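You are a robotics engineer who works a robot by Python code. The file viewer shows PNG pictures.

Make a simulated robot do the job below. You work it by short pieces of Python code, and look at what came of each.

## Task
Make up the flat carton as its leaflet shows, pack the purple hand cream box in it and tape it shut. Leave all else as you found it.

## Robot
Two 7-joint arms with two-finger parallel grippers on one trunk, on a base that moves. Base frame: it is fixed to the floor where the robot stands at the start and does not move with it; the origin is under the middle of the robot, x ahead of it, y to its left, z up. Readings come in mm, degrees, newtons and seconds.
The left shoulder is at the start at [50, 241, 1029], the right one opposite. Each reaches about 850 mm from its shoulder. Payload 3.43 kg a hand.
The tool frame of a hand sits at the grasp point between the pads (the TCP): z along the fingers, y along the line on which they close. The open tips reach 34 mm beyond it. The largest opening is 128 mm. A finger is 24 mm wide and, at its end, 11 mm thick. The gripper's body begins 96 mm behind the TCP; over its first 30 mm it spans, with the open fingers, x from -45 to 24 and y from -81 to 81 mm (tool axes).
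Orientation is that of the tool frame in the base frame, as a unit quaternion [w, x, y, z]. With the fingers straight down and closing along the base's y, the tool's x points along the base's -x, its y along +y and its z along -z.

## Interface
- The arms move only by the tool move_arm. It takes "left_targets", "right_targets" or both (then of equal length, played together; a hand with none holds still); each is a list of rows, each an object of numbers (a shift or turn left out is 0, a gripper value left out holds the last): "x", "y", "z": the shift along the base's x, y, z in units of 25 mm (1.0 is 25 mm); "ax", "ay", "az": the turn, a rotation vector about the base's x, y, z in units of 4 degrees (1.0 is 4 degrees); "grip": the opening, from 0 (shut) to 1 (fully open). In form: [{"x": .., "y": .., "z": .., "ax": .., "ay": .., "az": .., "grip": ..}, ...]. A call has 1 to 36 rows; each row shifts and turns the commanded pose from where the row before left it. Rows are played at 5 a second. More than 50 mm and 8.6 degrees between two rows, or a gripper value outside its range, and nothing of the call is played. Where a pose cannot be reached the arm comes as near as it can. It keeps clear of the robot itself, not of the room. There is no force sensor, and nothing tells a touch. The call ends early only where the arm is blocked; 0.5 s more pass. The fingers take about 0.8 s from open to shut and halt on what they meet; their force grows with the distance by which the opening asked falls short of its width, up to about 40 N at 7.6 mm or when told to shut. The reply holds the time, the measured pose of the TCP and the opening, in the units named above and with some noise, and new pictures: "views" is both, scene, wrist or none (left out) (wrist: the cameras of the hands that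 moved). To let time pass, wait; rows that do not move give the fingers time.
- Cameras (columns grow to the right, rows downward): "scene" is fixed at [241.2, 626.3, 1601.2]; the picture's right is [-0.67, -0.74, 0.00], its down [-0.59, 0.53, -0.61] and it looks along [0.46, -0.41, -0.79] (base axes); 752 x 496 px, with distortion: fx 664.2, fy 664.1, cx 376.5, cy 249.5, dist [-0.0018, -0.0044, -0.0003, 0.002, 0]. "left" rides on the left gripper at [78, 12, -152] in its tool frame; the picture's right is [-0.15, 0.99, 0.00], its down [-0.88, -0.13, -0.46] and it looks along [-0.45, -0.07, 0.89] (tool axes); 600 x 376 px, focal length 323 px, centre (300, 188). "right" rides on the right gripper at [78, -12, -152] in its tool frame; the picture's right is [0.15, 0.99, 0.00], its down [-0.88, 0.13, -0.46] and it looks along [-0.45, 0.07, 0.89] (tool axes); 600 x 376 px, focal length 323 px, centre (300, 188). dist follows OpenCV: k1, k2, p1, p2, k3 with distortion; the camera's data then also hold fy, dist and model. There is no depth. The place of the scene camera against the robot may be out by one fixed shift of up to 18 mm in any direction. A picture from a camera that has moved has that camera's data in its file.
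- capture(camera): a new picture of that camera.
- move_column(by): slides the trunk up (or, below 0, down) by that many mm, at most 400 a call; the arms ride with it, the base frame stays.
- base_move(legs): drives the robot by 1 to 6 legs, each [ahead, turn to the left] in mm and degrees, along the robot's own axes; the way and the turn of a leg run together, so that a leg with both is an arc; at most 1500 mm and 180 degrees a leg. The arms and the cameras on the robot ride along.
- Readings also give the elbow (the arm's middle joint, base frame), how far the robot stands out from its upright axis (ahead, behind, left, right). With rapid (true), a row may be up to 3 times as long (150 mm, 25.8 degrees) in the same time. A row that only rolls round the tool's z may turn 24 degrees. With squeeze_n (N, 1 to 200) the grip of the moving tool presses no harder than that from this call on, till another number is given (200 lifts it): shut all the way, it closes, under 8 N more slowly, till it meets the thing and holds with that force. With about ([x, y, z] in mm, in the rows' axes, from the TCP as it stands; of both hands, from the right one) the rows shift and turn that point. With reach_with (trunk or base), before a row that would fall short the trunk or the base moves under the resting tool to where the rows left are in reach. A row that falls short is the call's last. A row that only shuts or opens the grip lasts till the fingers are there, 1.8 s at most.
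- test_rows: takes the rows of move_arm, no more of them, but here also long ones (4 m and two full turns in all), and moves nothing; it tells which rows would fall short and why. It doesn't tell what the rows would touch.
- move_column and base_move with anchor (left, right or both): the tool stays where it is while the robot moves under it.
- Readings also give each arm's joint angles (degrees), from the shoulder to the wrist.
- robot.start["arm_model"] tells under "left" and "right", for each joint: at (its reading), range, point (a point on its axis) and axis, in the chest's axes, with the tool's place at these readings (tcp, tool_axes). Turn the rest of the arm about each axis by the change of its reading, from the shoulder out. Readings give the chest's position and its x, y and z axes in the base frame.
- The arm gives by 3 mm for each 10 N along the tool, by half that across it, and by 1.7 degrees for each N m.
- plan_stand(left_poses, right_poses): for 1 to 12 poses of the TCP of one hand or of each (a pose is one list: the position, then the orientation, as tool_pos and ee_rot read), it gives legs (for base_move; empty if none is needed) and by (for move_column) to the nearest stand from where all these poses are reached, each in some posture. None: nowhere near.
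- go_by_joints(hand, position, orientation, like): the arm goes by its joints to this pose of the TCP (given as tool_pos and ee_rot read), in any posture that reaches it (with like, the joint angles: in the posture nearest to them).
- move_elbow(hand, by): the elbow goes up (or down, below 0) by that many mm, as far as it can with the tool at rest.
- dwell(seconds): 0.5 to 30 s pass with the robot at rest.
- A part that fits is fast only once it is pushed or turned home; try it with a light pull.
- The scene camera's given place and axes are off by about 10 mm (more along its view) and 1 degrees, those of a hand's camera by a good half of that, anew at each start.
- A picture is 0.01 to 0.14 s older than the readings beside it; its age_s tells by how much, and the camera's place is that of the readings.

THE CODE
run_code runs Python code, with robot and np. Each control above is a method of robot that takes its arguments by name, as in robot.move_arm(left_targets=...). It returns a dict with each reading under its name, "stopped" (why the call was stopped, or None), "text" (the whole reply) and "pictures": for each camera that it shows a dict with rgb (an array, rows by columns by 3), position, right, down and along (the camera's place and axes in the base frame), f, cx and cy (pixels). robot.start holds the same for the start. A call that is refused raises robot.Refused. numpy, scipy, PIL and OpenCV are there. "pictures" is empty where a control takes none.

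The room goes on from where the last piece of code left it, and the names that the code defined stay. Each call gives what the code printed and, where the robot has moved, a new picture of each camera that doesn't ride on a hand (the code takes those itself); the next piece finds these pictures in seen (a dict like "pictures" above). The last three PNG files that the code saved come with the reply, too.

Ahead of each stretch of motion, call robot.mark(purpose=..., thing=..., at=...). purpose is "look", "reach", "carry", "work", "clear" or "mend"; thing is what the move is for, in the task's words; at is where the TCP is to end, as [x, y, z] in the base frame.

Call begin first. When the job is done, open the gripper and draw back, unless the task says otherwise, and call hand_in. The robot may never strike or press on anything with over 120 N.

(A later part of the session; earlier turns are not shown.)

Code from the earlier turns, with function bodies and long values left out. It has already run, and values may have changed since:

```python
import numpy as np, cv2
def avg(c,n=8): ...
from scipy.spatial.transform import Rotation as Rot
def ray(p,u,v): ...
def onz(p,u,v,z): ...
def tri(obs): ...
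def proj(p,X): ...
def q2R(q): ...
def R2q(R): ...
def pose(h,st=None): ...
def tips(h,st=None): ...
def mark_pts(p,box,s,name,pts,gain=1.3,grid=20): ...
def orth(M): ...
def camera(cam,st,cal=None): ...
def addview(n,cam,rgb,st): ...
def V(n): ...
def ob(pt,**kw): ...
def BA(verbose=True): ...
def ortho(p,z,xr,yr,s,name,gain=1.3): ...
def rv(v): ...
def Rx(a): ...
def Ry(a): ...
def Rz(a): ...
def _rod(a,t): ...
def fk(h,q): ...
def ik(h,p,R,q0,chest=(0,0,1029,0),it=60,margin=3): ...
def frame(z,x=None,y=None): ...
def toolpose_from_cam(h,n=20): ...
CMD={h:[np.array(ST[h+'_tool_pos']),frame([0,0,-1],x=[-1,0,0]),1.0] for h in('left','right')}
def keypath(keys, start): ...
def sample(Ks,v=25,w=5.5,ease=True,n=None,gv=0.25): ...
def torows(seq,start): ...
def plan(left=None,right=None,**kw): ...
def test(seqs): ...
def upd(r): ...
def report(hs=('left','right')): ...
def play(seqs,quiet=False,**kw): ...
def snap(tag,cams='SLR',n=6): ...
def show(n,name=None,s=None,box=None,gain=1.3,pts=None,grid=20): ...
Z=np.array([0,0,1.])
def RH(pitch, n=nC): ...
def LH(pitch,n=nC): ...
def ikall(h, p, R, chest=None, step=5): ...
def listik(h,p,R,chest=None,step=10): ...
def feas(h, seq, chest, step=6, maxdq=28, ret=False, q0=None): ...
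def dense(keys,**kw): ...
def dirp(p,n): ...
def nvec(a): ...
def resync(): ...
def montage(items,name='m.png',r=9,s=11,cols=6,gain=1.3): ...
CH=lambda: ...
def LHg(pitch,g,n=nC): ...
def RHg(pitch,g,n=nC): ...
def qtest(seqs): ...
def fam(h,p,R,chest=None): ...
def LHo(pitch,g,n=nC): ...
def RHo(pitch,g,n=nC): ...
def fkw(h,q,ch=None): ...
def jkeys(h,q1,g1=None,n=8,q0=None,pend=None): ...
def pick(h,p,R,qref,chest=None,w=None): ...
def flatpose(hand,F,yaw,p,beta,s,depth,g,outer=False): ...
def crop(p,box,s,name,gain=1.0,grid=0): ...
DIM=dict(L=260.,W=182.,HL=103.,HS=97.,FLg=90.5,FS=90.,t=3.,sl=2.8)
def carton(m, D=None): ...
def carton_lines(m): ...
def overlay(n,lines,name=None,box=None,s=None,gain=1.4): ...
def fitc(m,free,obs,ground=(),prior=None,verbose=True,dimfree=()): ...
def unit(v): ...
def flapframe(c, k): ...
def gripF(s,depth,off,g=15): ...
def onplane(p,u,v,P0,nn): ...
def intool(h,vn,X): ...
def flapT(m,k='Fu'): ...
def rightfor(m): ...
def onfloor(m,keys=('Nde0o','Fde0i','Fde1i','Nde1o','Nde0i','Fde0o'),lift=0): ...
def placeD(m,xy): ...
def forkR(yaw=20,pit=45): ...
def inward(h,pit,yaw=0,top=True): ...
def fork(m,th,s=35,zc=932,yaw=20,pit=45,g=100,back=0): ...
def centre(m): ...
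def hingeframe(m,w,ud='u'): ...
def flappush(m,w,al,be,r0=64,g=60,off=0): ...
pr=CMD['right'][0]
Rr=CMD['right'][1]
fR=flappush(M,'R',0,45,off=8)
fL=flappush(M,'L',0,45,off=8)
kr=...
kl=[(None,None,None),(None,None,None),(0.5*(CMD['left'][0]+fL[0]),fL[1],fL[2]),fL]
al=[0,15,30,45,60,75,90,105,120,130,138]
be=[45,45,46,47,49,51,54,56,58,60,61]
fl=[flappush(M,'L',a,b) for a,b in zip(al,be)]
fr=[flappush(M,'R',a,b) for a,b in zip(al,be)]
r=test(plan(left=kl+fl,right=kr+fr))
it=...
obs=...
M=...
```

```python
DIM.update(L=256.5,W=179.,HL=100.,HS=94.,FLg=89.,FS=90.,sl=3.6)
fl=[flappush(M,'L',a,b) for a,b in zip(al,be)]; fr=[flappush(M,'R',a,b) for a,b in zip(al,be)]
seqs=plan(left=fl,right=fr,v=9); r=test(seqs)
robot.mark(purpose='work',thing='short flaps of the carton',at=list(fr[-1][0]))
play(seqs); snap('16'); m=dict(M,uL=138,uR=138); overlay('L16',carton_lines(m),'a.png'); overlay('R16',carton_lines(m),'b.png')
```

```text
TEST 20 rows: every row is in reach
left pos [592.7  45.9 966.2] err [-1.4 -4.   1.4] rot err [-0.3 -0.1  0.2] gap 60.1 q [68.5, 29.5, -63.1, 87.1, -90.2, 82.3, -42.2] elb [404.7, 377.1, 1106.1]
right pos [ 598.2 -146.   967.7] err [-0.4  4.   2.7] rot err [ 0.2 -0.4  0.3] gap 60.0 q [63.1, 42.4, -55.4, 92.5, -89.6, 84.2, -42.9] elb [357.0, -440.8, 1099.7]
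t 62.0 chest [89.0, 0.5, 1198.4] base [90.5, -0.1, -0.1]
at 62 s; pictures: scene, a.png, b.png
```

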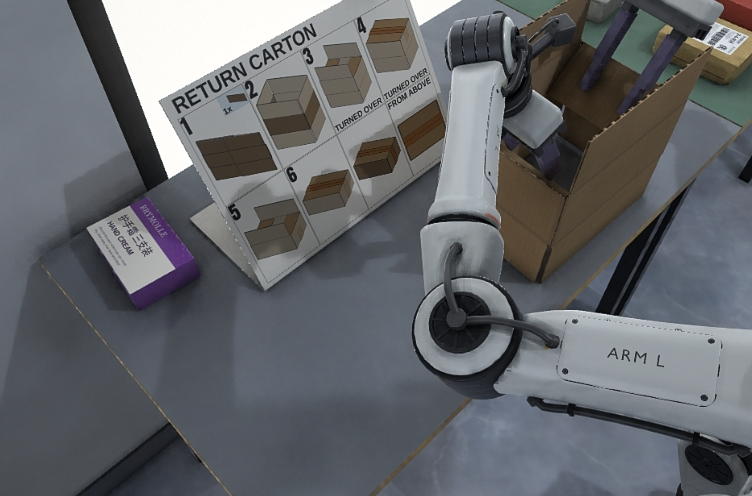

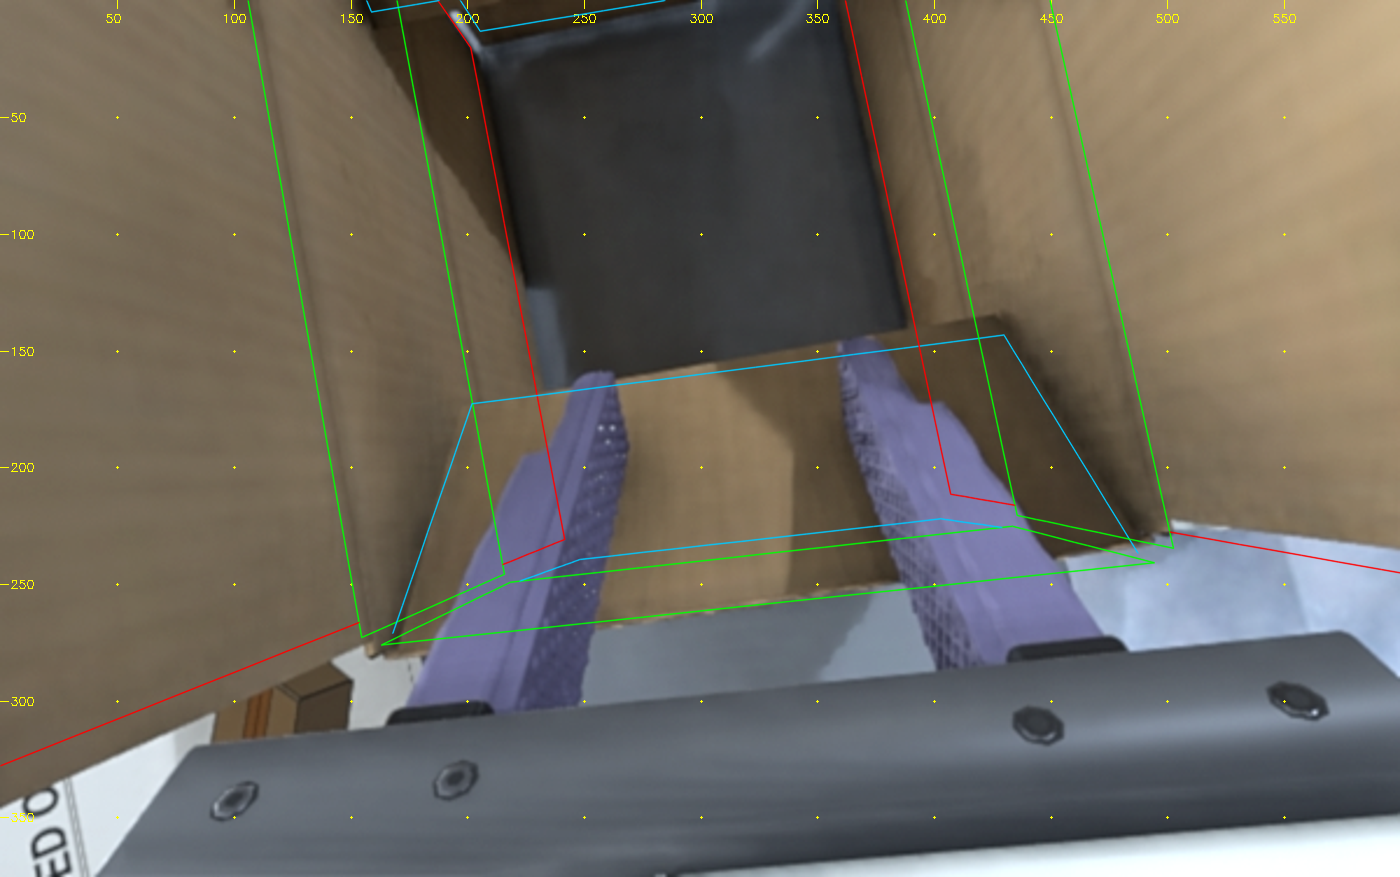

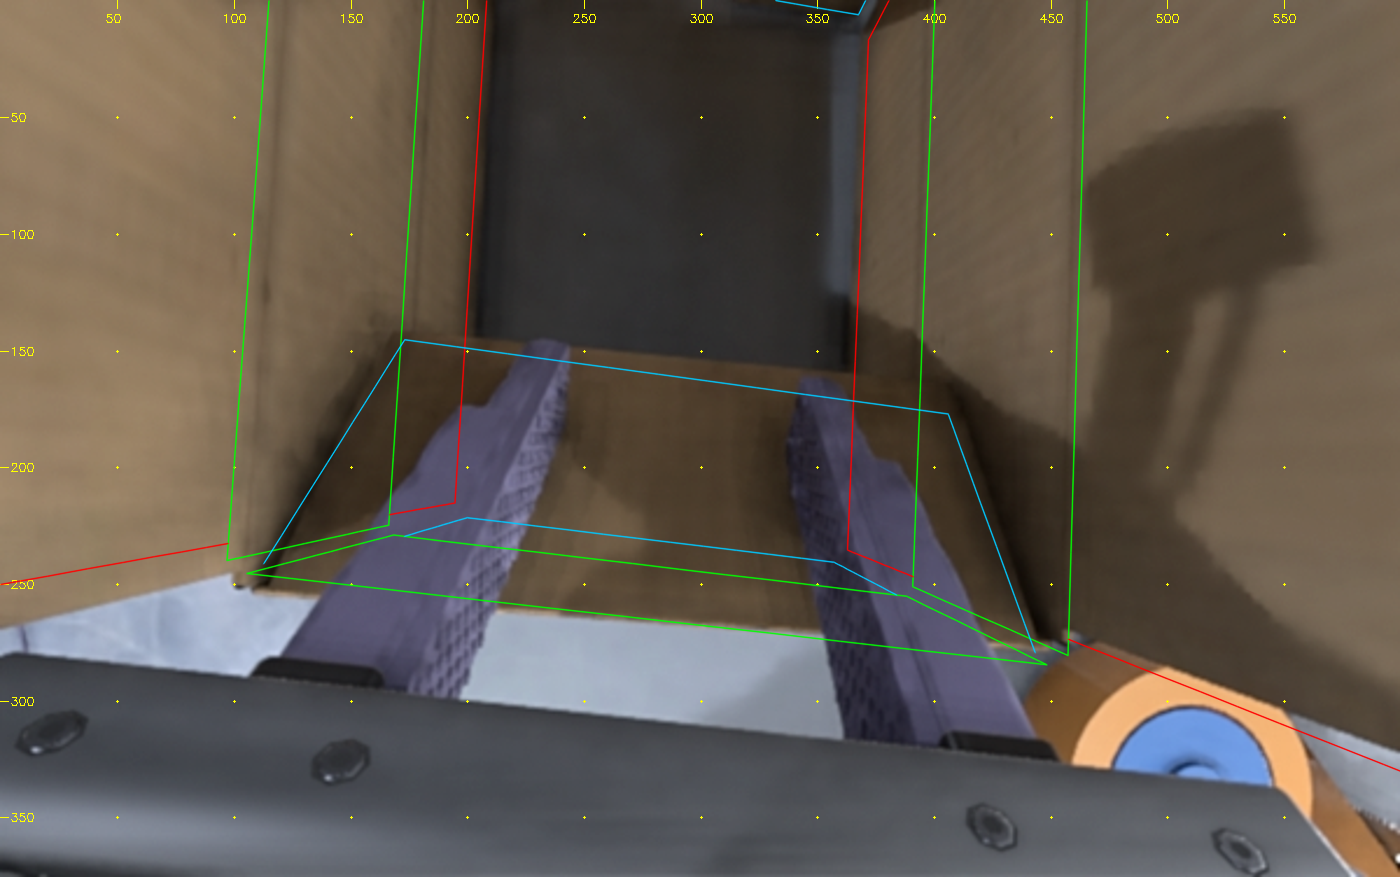

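```python
play(plan(left=[flappush(M,'L',146,64)]*3,right=[flappush(M,'R',146,64)]*3,n=4,ease=False))
ab=[(130,60),(112,56),(95,53),(78,50),(60,48)]
fl=[flappush(M,'L',a,b) for a,b in ab]; fr=[flappush(M,'R',a,b) for a,b in ab]
robot.mark(purpose='clear',thing='short flaps of the carton',at=list(fr[-1][0]))
play(plan(left=fl,right=fr,v=14)); snap('17'); m=dict(M,uL=90,uR=90,th=88); overlay('L17',carton_lines(m),'a.png'); overlay('R17',carton_lines(m),'b.png'); overlay('S17',carton_lines(m),'c.png',box=(430,0,730,300))
```

```text
left pos [594.7  52.4 960.2] err [ 0.3 -1.2 -0.3] rot err [-0.4  0.1  0.1] gap 60.1 q [69.5, 29.0, -64.5, 86.6, -91.5, 83.8, -41.7] elb [406.7, 375.2, 1108.4]
right pos [ 597.6 -149.9  964.1] err [-0.7  3.8  3.5] rot err [ 0.3 -0.3  0.4] gap 60.0 q [64.1, 41.9, -56.7, 92.4, -91.3, 85.7, -42.0] elb [365.7, -437.3, 1105.5]
t 63.3 chest [89.0, 0.6, 1198.4] base [90.5, -0.1, -0.1]
left pos [ 593.1   49.7 1027.5] err [-1.   0.4 -0. ] rot err [-0.1 -0.1  0.1] gap 60.1 q [67.4, 33.1, -55.0, 88.0, -80.1, 81.0, -45.8] elb [391.6, 397.9, 1105.0]
right pos [ 597.9 -149.2 1031.5] err [-0.8  0.2  3.8] rot err [-0.2  0.  -0.1] gap 60.0 q [62.0, 45.7, -47.5, 92.3, -78.6, 82.6, -46.1] elb [344.7, -453.1, 1104.6]
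t 65.3 chest [89.4, 0.4, 1198.4] base [90.5, -0.1, -0.1]
at 65 s; pictures: scene, a.png, b.png, c.png
```

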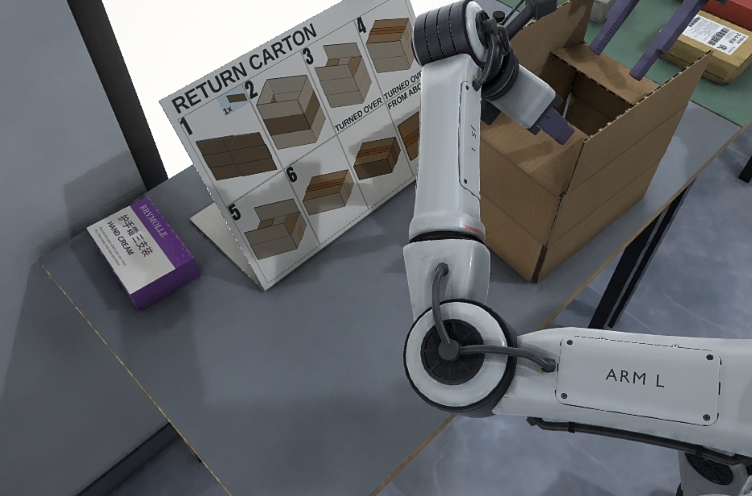

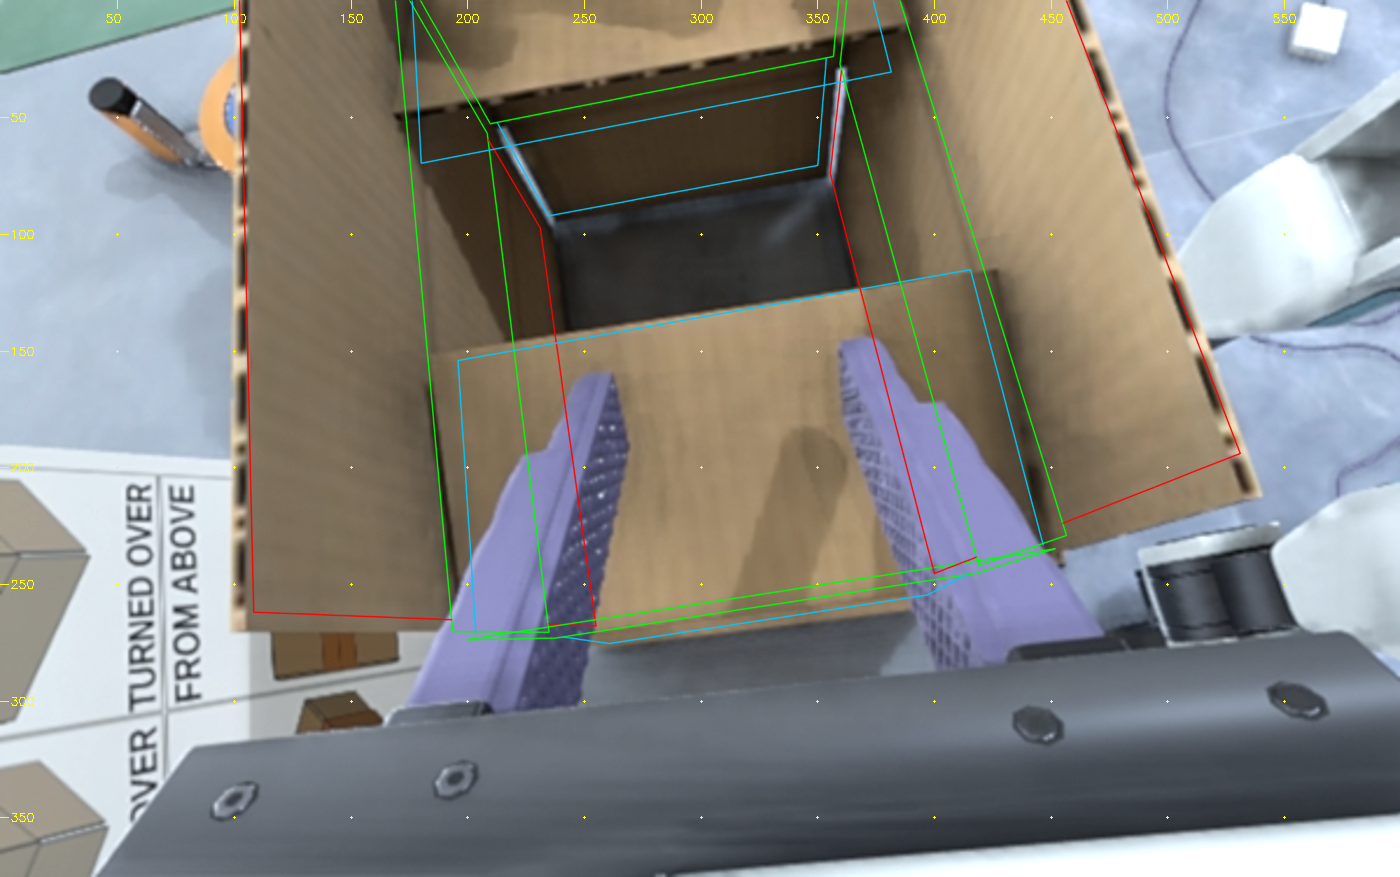

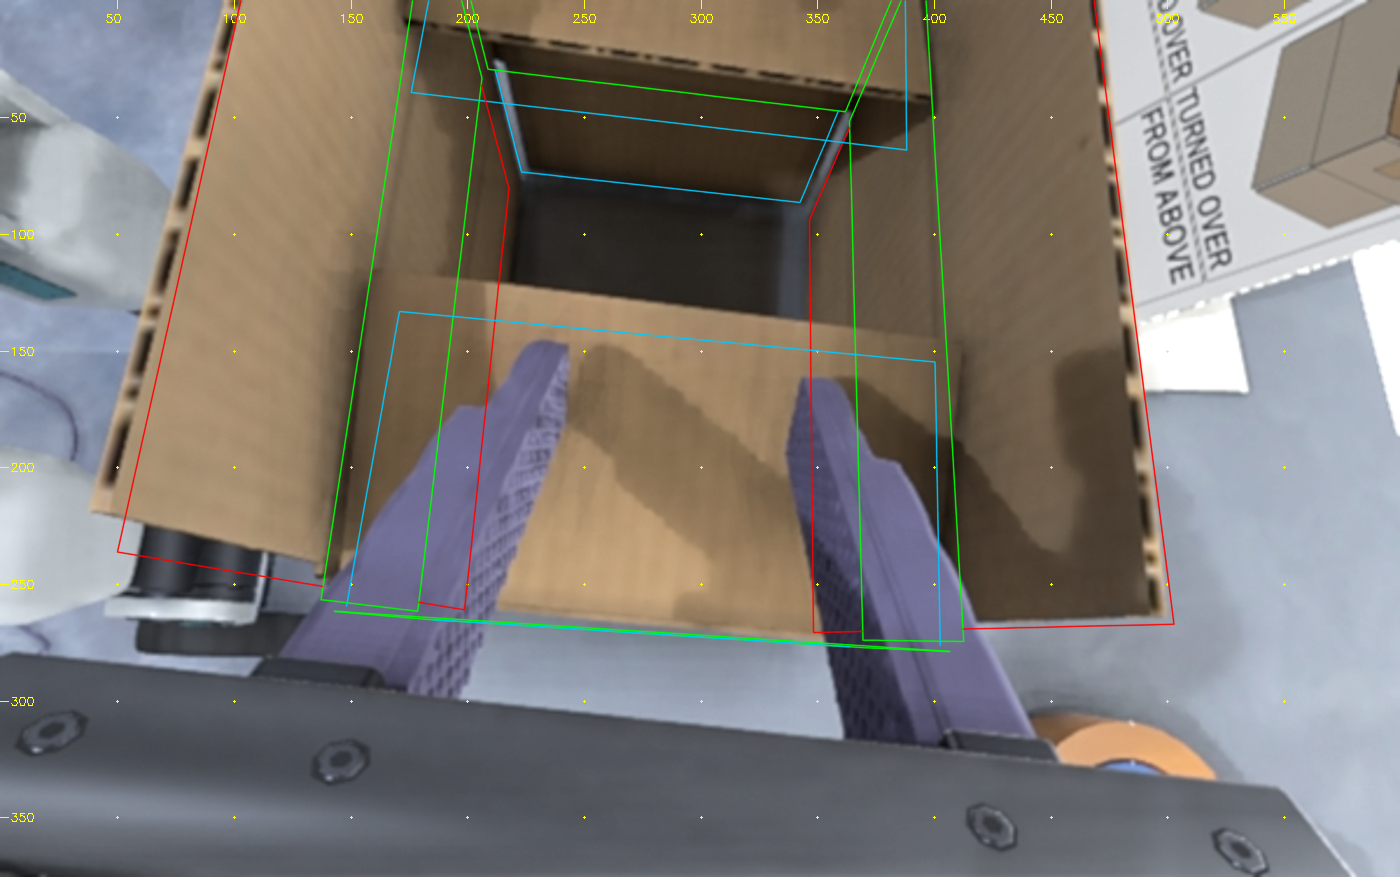

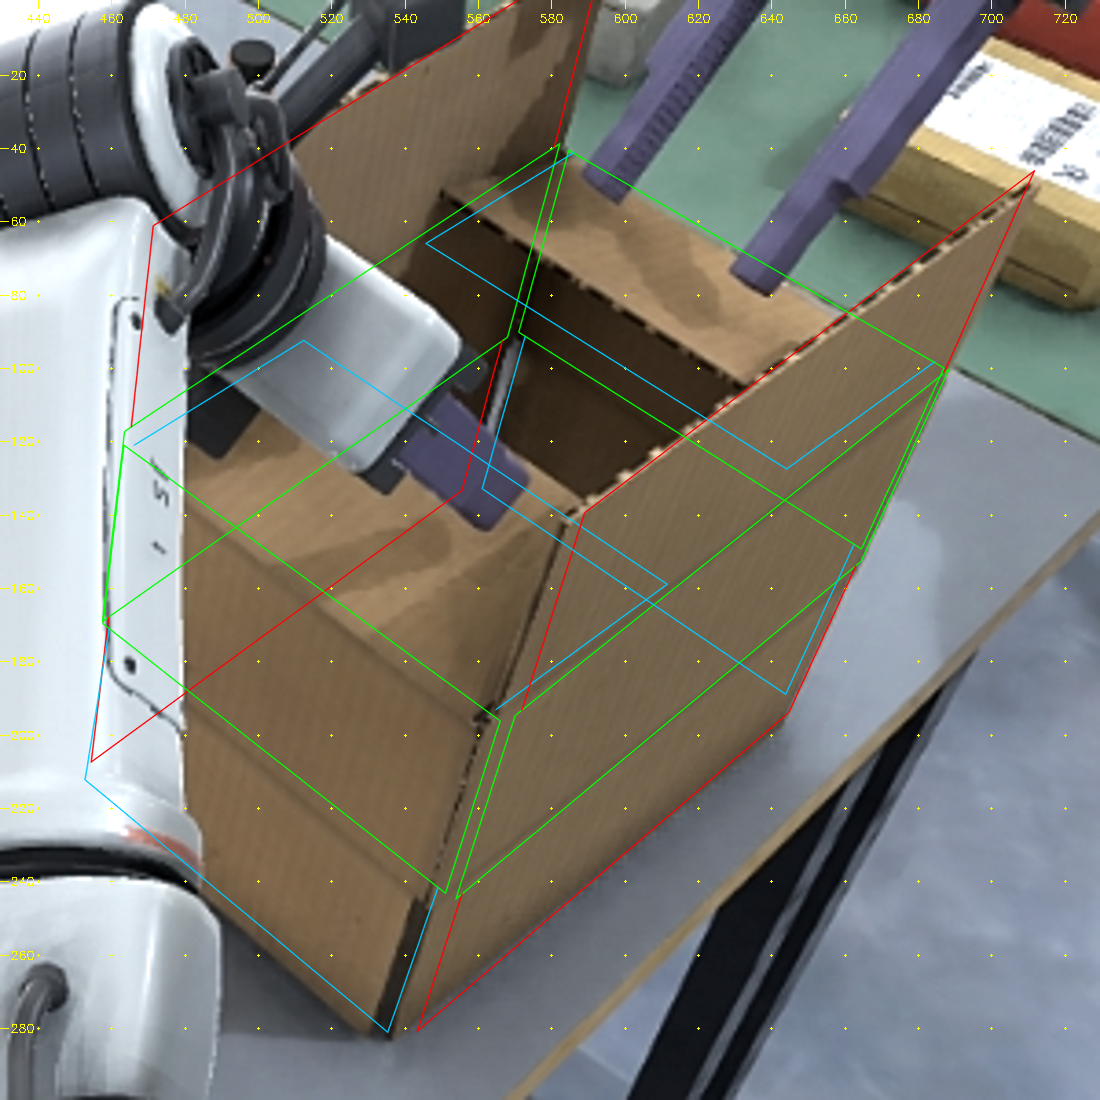

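```python
obs=[('L17','Fue1o',98.5,270),('L17','Nue0o',540.5,212),('L17','Lue1o',427,115.5),('L17','Lue0o',183,152),('L17','Rue1o',168,48.5),('L17','Rue0o',387,11),('L17','Nuh0o',455,241),('L17','Rde1i',236,95.5),('L17','Rde0i',353,76),
('R17','Nue1o',38,219),('R17','Fue0o',500,264),('R17','Rue1o',412,147),('R17','Lue1o',172,7),('R17','Lue0o',399,42),('R17','Nuh1o',134,246),('R17','Lde1i',227,77),('R17','Lde0i',344,89.5)]
M=fitc(dict(M,uL=78,uR=78),['x','y','z','rz','th','uF','uL','uN','uR','dL','dR'],obs,ground=['Fde0i','Fde1i','Nde0i','Nde1i'])
obs=[('L16','Lue1o',427,134.5),('L16',('Lue0o','Lue1o'),300,156),('L16','Nuh0o',501,229),('L16','Fuh1o',157,280),('L16','Rde1i',206,21),('R16',('Rue0o','Rue1o'),300,153),('R16',('Rue0o','Rue1o'),210,145),('R16','Nuh1o',99,250),('R16','Fuh0o',458,277)]
fitc(dict(M,uL=133,uR=133),['x','y','z','rz','th','uL','uR'],obs,ground=['Fde0i','Fde1i','Nde0i','Nde1i'])
print(centre(M)); show('R16','a.png',box=(420,250,600,376)); show('R15','b.png',box=(400,240,600,376)); show('L17','c.png',box=(20,10,120,100))
```

```text
{'x': 688.6, 'y': 73.4, 'z': 919.4, 'rx': -0.0, 'ry': -0.1, 'rz': -1.3, 'th': 87.7, 'uF': -2.2, 'uL': 76.1, 'uN': -2.4, 'uR': 74.4, 'dF': 0.0, 'dL': 1.6, 'dN': 0.0, 'dR': 0.7} {}
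[('L17', 'Fue1o', [-0.4, -1.7]), ('L17', 'Nue0o', [-1.6, -1.6]), ('L17', 'Lue1o', [-1.7, -1.4]), ('L17', 'Lue0o', [0.5, -1.4]), ('L17', 'Rue1o', [-1.3, 0.9]), ('R17', 'Nue1o', [-0.9, -2.3]), ('R17', 'Fue0o', [-0.1, -2.0]), ('R17', 'Rue1o', [0.6, -2.3]), ('R17', 'Lue1o', [-1.4, 0.6]), ('R17', 'Lue0o', [-1.0, -1.3]), ('R17', 'Lde1i', [-2.3, -2.1]), ('R17', 'Lde0i', [-0.2, 1.3])] [-0.5 -0.6 -0.9 -0.7]
{'x': 685.3, 'y': 74.9, 'z': 919.6, 'rx': -0.0, 'ry': -0.1, 'rz': 0.4, 'th': 87.6, 'uF': -2.2, 'uL': 135.6, 'uN': -2.4, 'uR': 133.1, 'dF': 0.0, 'dL': 1.6, 'dN': 0.0, 'dR': 0.7} {}
[('L16', 'Nuh0o', [0.5, -2.1]), ('L16', 'Rde1i', [-0.8, -2.1]), ('R16', 'Nuh1o', [-0.9, -3.1]), ('R16', 'Fuh0o', [0.9, -3.9])] [-0.2 -0.4 -0.6 -0.5]
[596.4 -49.2 969.3]
at 65 s; pictures: a.png, b.png, c.png
```

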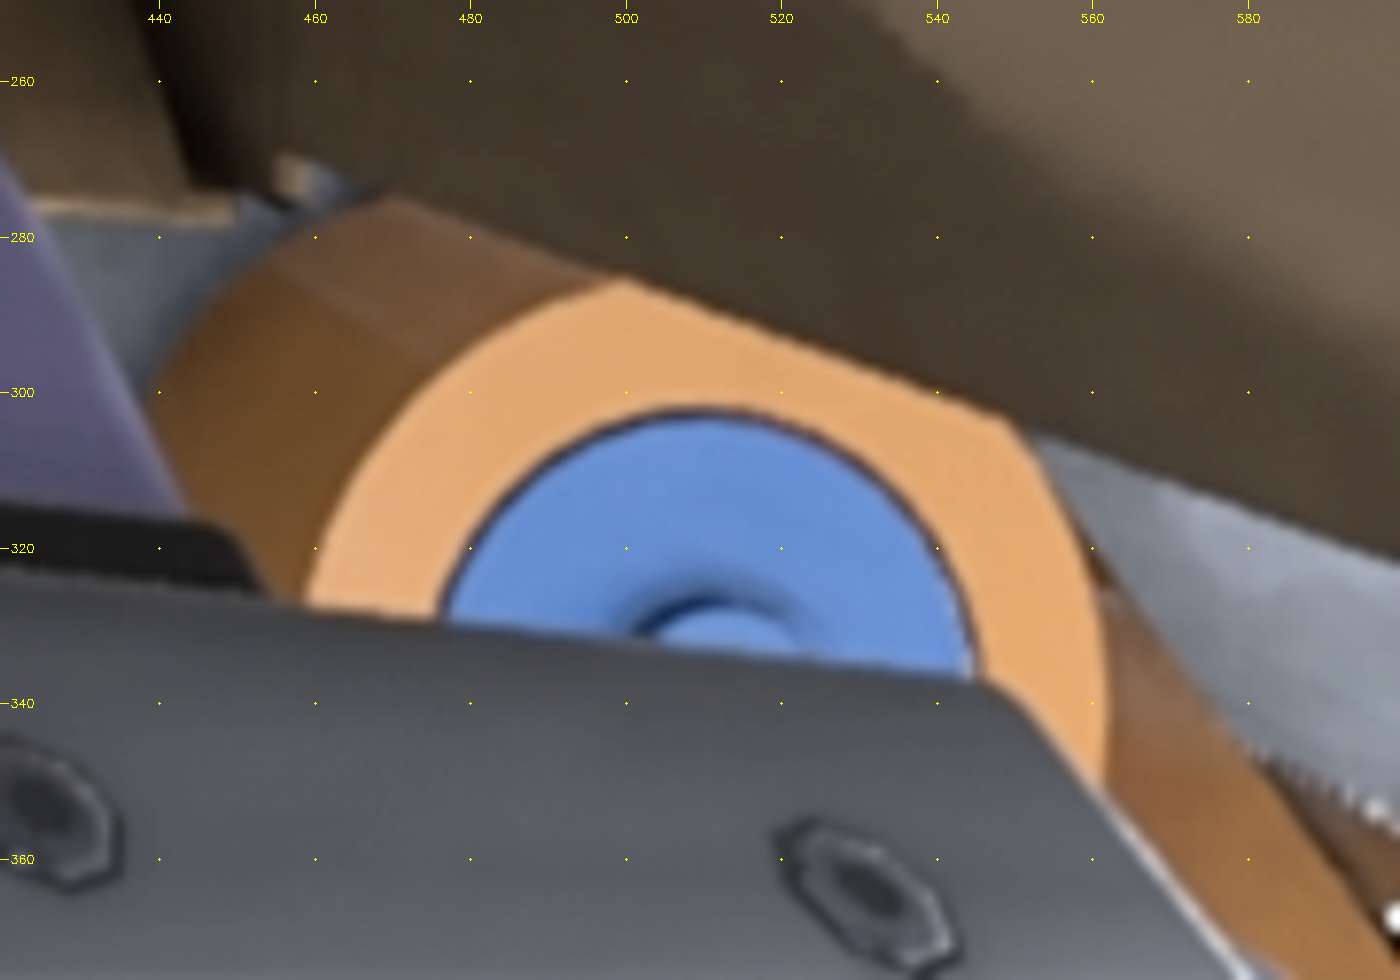

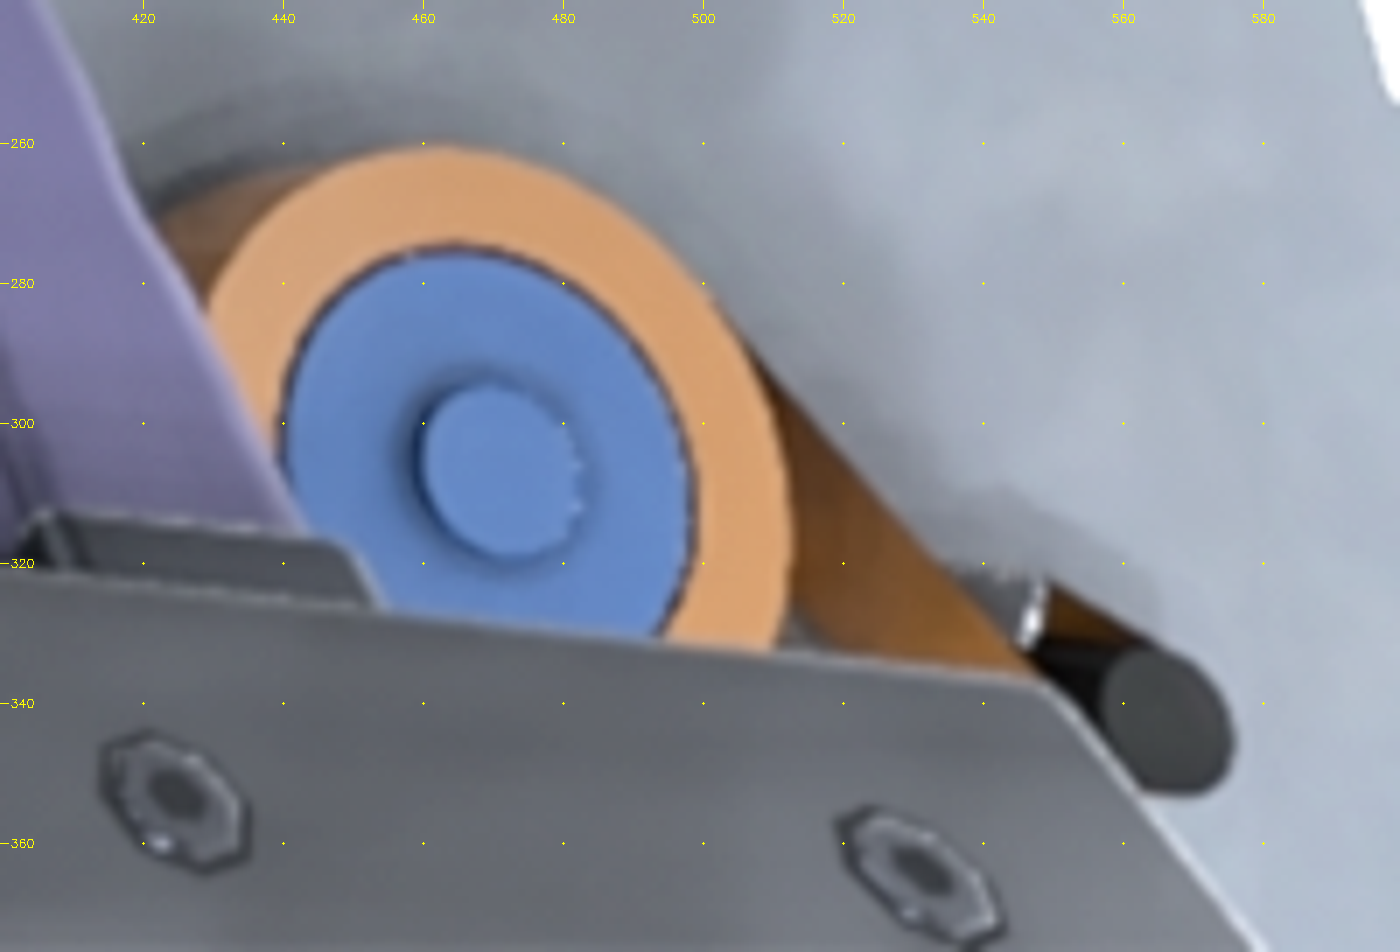

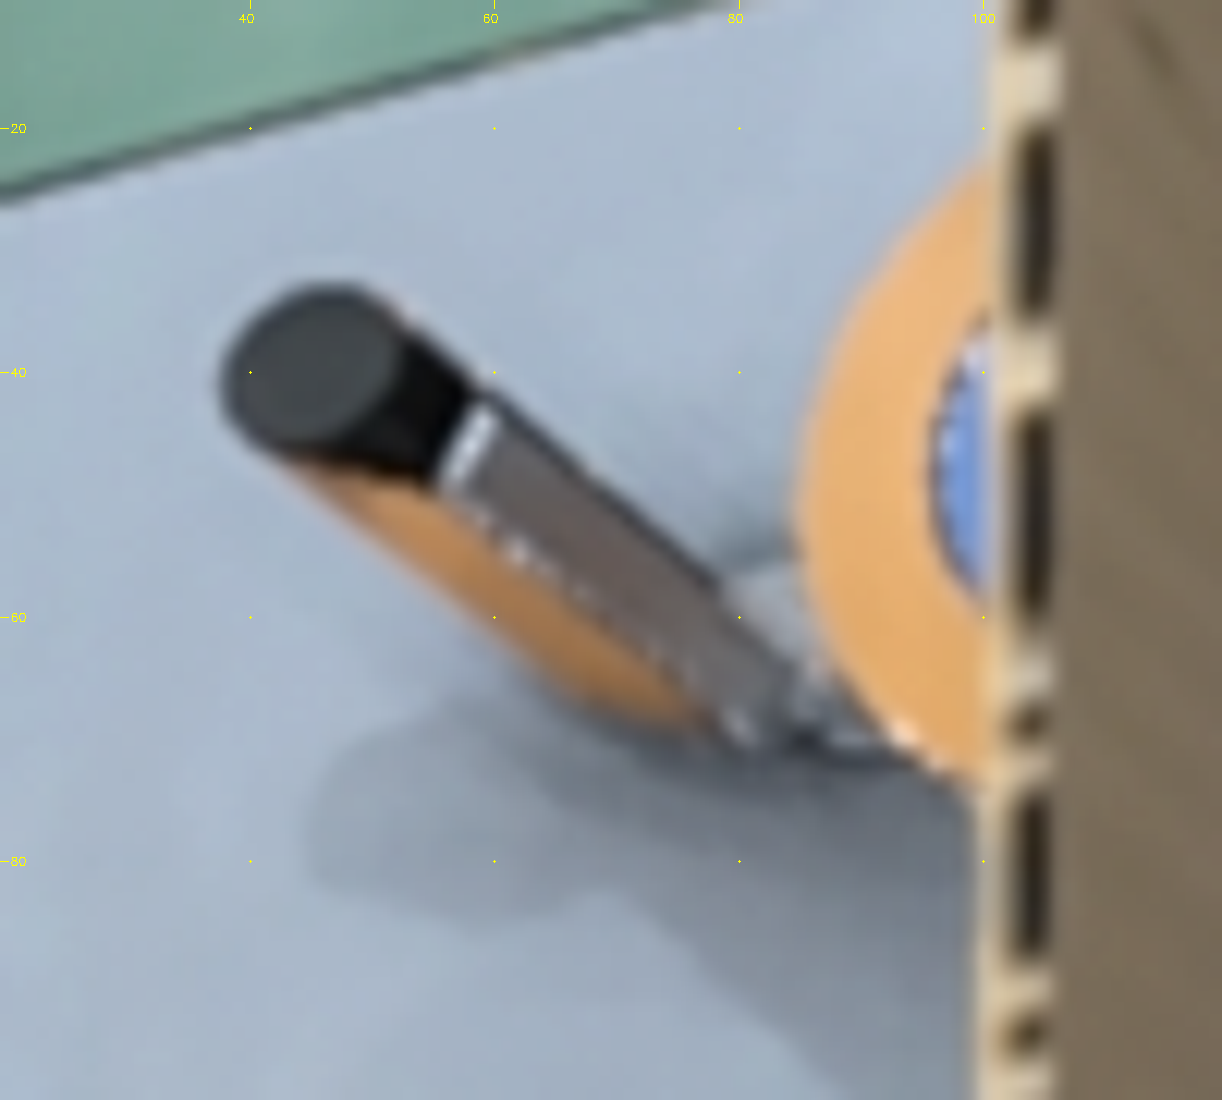

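```python
ab=[(75,52),(95,58),(115,65),(135,72),(152,78),(163,81),(170,83)]
fl=[flappush(M,'L',a,b) for a,b in ab]; fr=[flappush(M,'R',a,b) for a,b in ab]
seqs=plan(left=fl,right=fr,v=10,w=3); r=test(seqs); print(fl[-1][0],fr[-1][0])
if r['text'].count('short')==0:
    robot.mark(purpose='work',thing='short flaps of the carton',at=list(fr[-1][0]))
    for h in seqs: seqs[h]+= [seqs[h][-1]]*4
    play(seqs); snap('18'); m=dict(M,uL=166,uR=166); overlay('L18',carton_lines(m),'a.png'); overlay('R18',carton_lines(m),'b.png')
```

```text
TEST 14 rows: every row is in reach
[598.1  62.3 950.5] [ 594.6 -160.7  950.7]
left pos [597.8  62.4 948.7] err [-0.3  0.1 -1.8] rot err [-0.1  0.1 -0.2] gap 60.1 q [77.3, 21.3, -74.1, 82.8, -99.2, 93.6, -34.4] elb [427.9, 335.4, 1139.8]
right pos [ 595.3 -158.9  951.7] err [0.7 1.8 1. ] rot err [-0.1 -0.  -0.2] gap 60.0 q [72.1, 34.7, -66.6, 90.6, -100.9, 97.1, -34.5] elb [391.5, -403.2, 1124.6]
t 68.9 chest [89.3, 0.4, 1198.4] base [90.5, -0.1, -0.1]
at 69 s; pictures: scene, a.png, b.png
```

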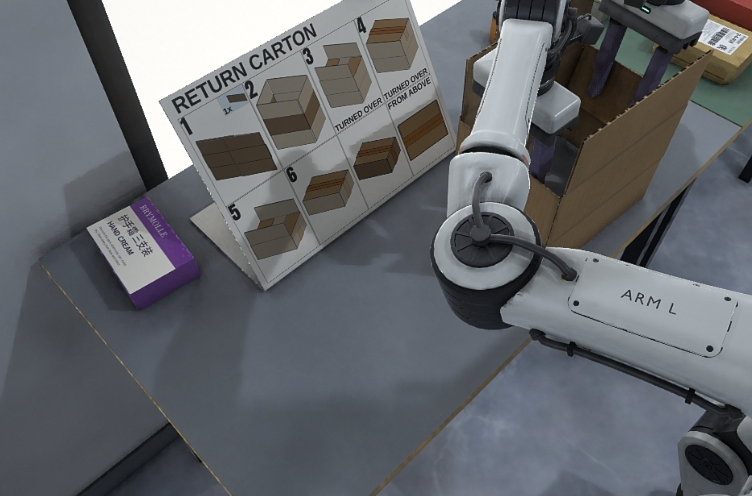

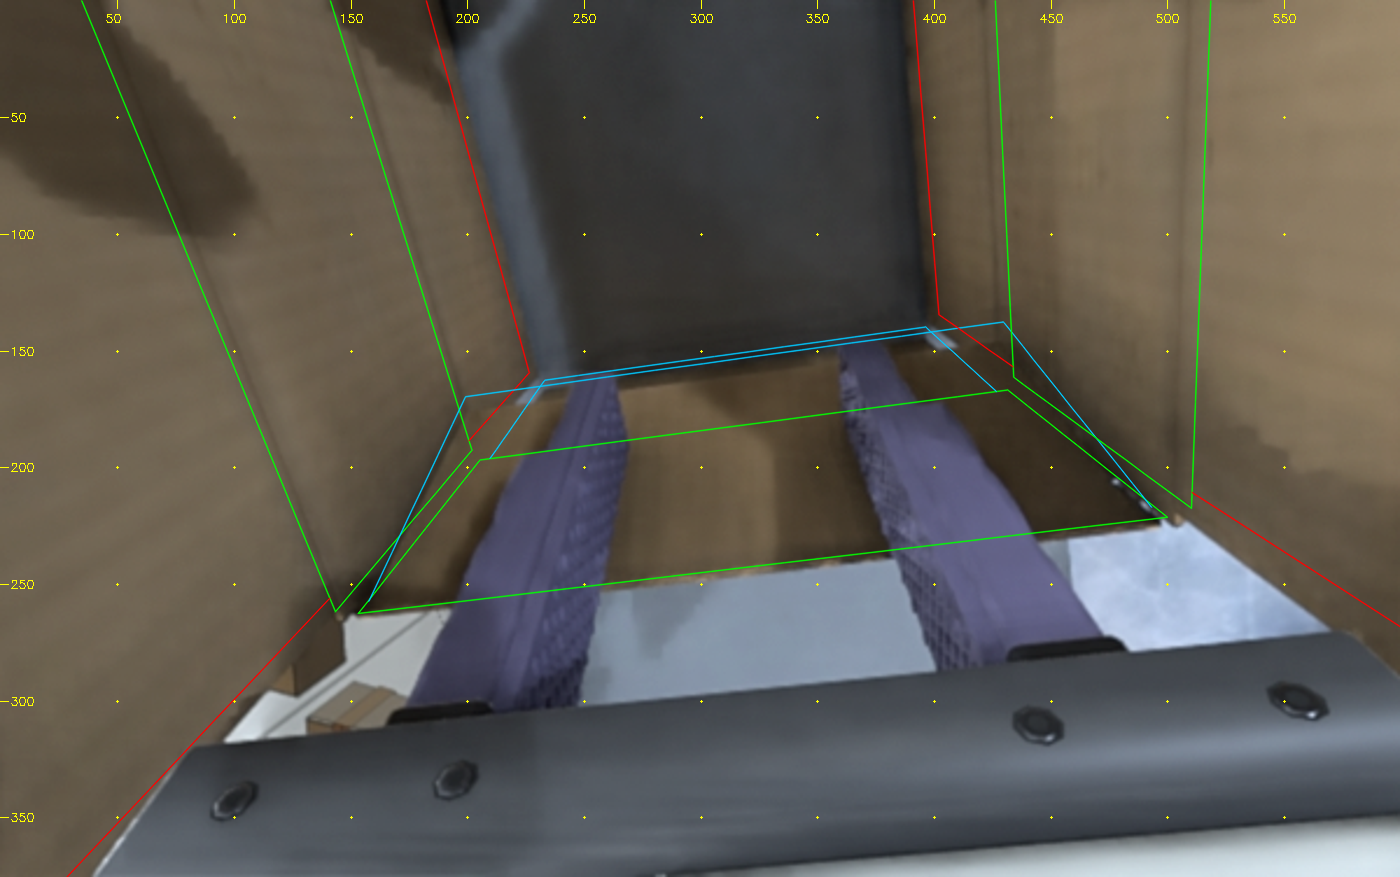

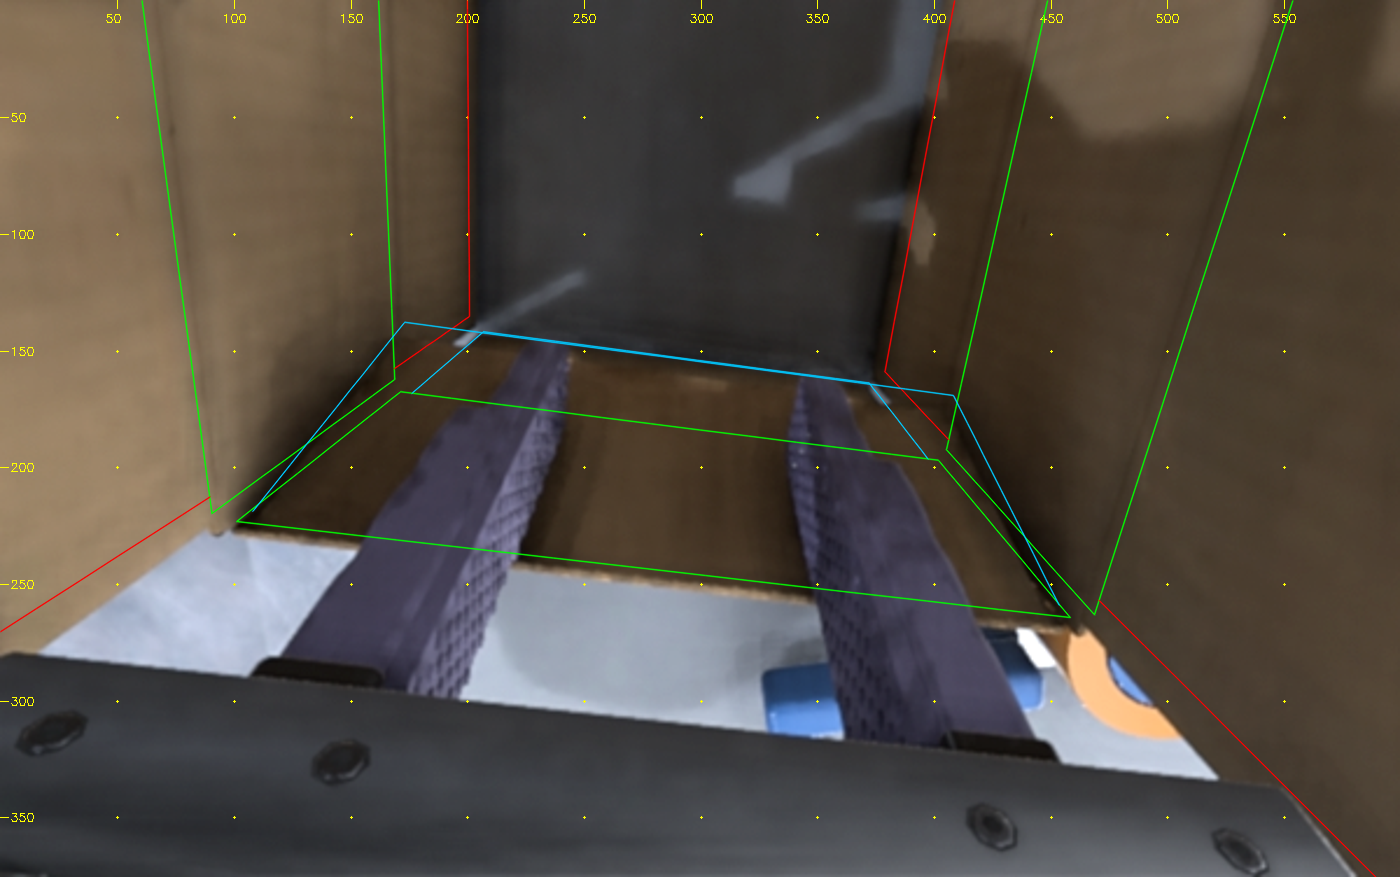

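```python
def longpush(m,w,hand,al,r=68,pit=45,off=0,dy=0):
    H,t,inn=hingeframe(m,w); t=t if t[1]>0 else -t; a=np.radians(al); be=np.radians(pit)
    f=inn*np.sin(a)+Z*np.cos(a); n=-inn*np.cos(a)+Z*np.sin(a)
    hz=-t if hand=='left' else t; zt=hz*np.cos(be)-Z*np.sin(be); xt=hz*np.sin(be)+Z*np.cos(be)
    ym=centre(m)[1]; H=H+t*(ym-H[1]+dy)
    P=H+r*f+(1.5+off)*n; T=P-inn*10+12*xt
    return T-34*zt,frame(zt,x=xt),0.0
ab=[(150,77),(125,68),(100,59),(75,52)]
fl=[flappush(M,'L',a,b) for a,b in ab]; fr=[flappush(M,'R',a,b) for a,b in ab]
pL=longpush(M,'N','left',0,off=12); pR=longpush(M,'F','right',0,off=12); print(pL[0],pR[0])
fl+=[(np.array([575,35,1085.]),pL[1],0.15),(np.array([520,pL[0][1]+18,1112.]),pL[1],0),(pL[0]+[0,6,28],pL[1],0),pL]
fr+=[(np.array([617,-135,1085.]),pR[1],0.15),(np.array([673,pR[0][1]-18,1112.]),pR[1],0),(pR[0]+[0,-6,28],pR[1],0),pR]
als=[0,12,25,40,55,70,82,90]
gl=[longpush(M,'N','left',a) for a in als]; gr=[longpush(M,'F','right',a) for a in als]
r=test(plan(left=fl+gl,right=fr+gr))
if r['text'].count('short')==0:
    robot.mark(purpose='reach',thing='long flaps of the carton',at=list(pR[0]))
    play(plan(left=fl,right=fr,v=16,w=4)); snap('19'); m=dict(M,uL=90,uR=90); overlay('L19',carton_lines(m),'a.png'); overlay('R19',carton_lines(m),'b.png'); overlay('S19',carton_lines(m),'c.png',box=(430,0,730,300))
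```

```text
[ 482.3  -33.1 1069.7] [ 710.5  -65.3 1070. ]
TEST 22 rows: every row is in reach
left pos [ 482.8  -34.6 1070. ] err [ 0.5 -1.5  0.3] rot err [ 0.2  0.1 -0. ] gap 0.1 q [67.5, 31.2, -56.3, 114.1, -88.0, 73.5, -15.4] elb [397.5, 384.6, 1103.8]
right pos [ 711.3  -65.1 1072.2] err [0.8 0.2 2.2] rot err [-0.2  0.4  0. ] gap 0.0 q [79.6, 18.4, -52.4, 49.1, -80.7, 87.4, -60.9] elb [435.4, -324.0, 1157.4]
t 74.2 chest [89.4, 0.5, 1198.8] base [90.5, -0.1, -0.1]
at 74 s; pictures: scene, a.png, b.png, c.png
```

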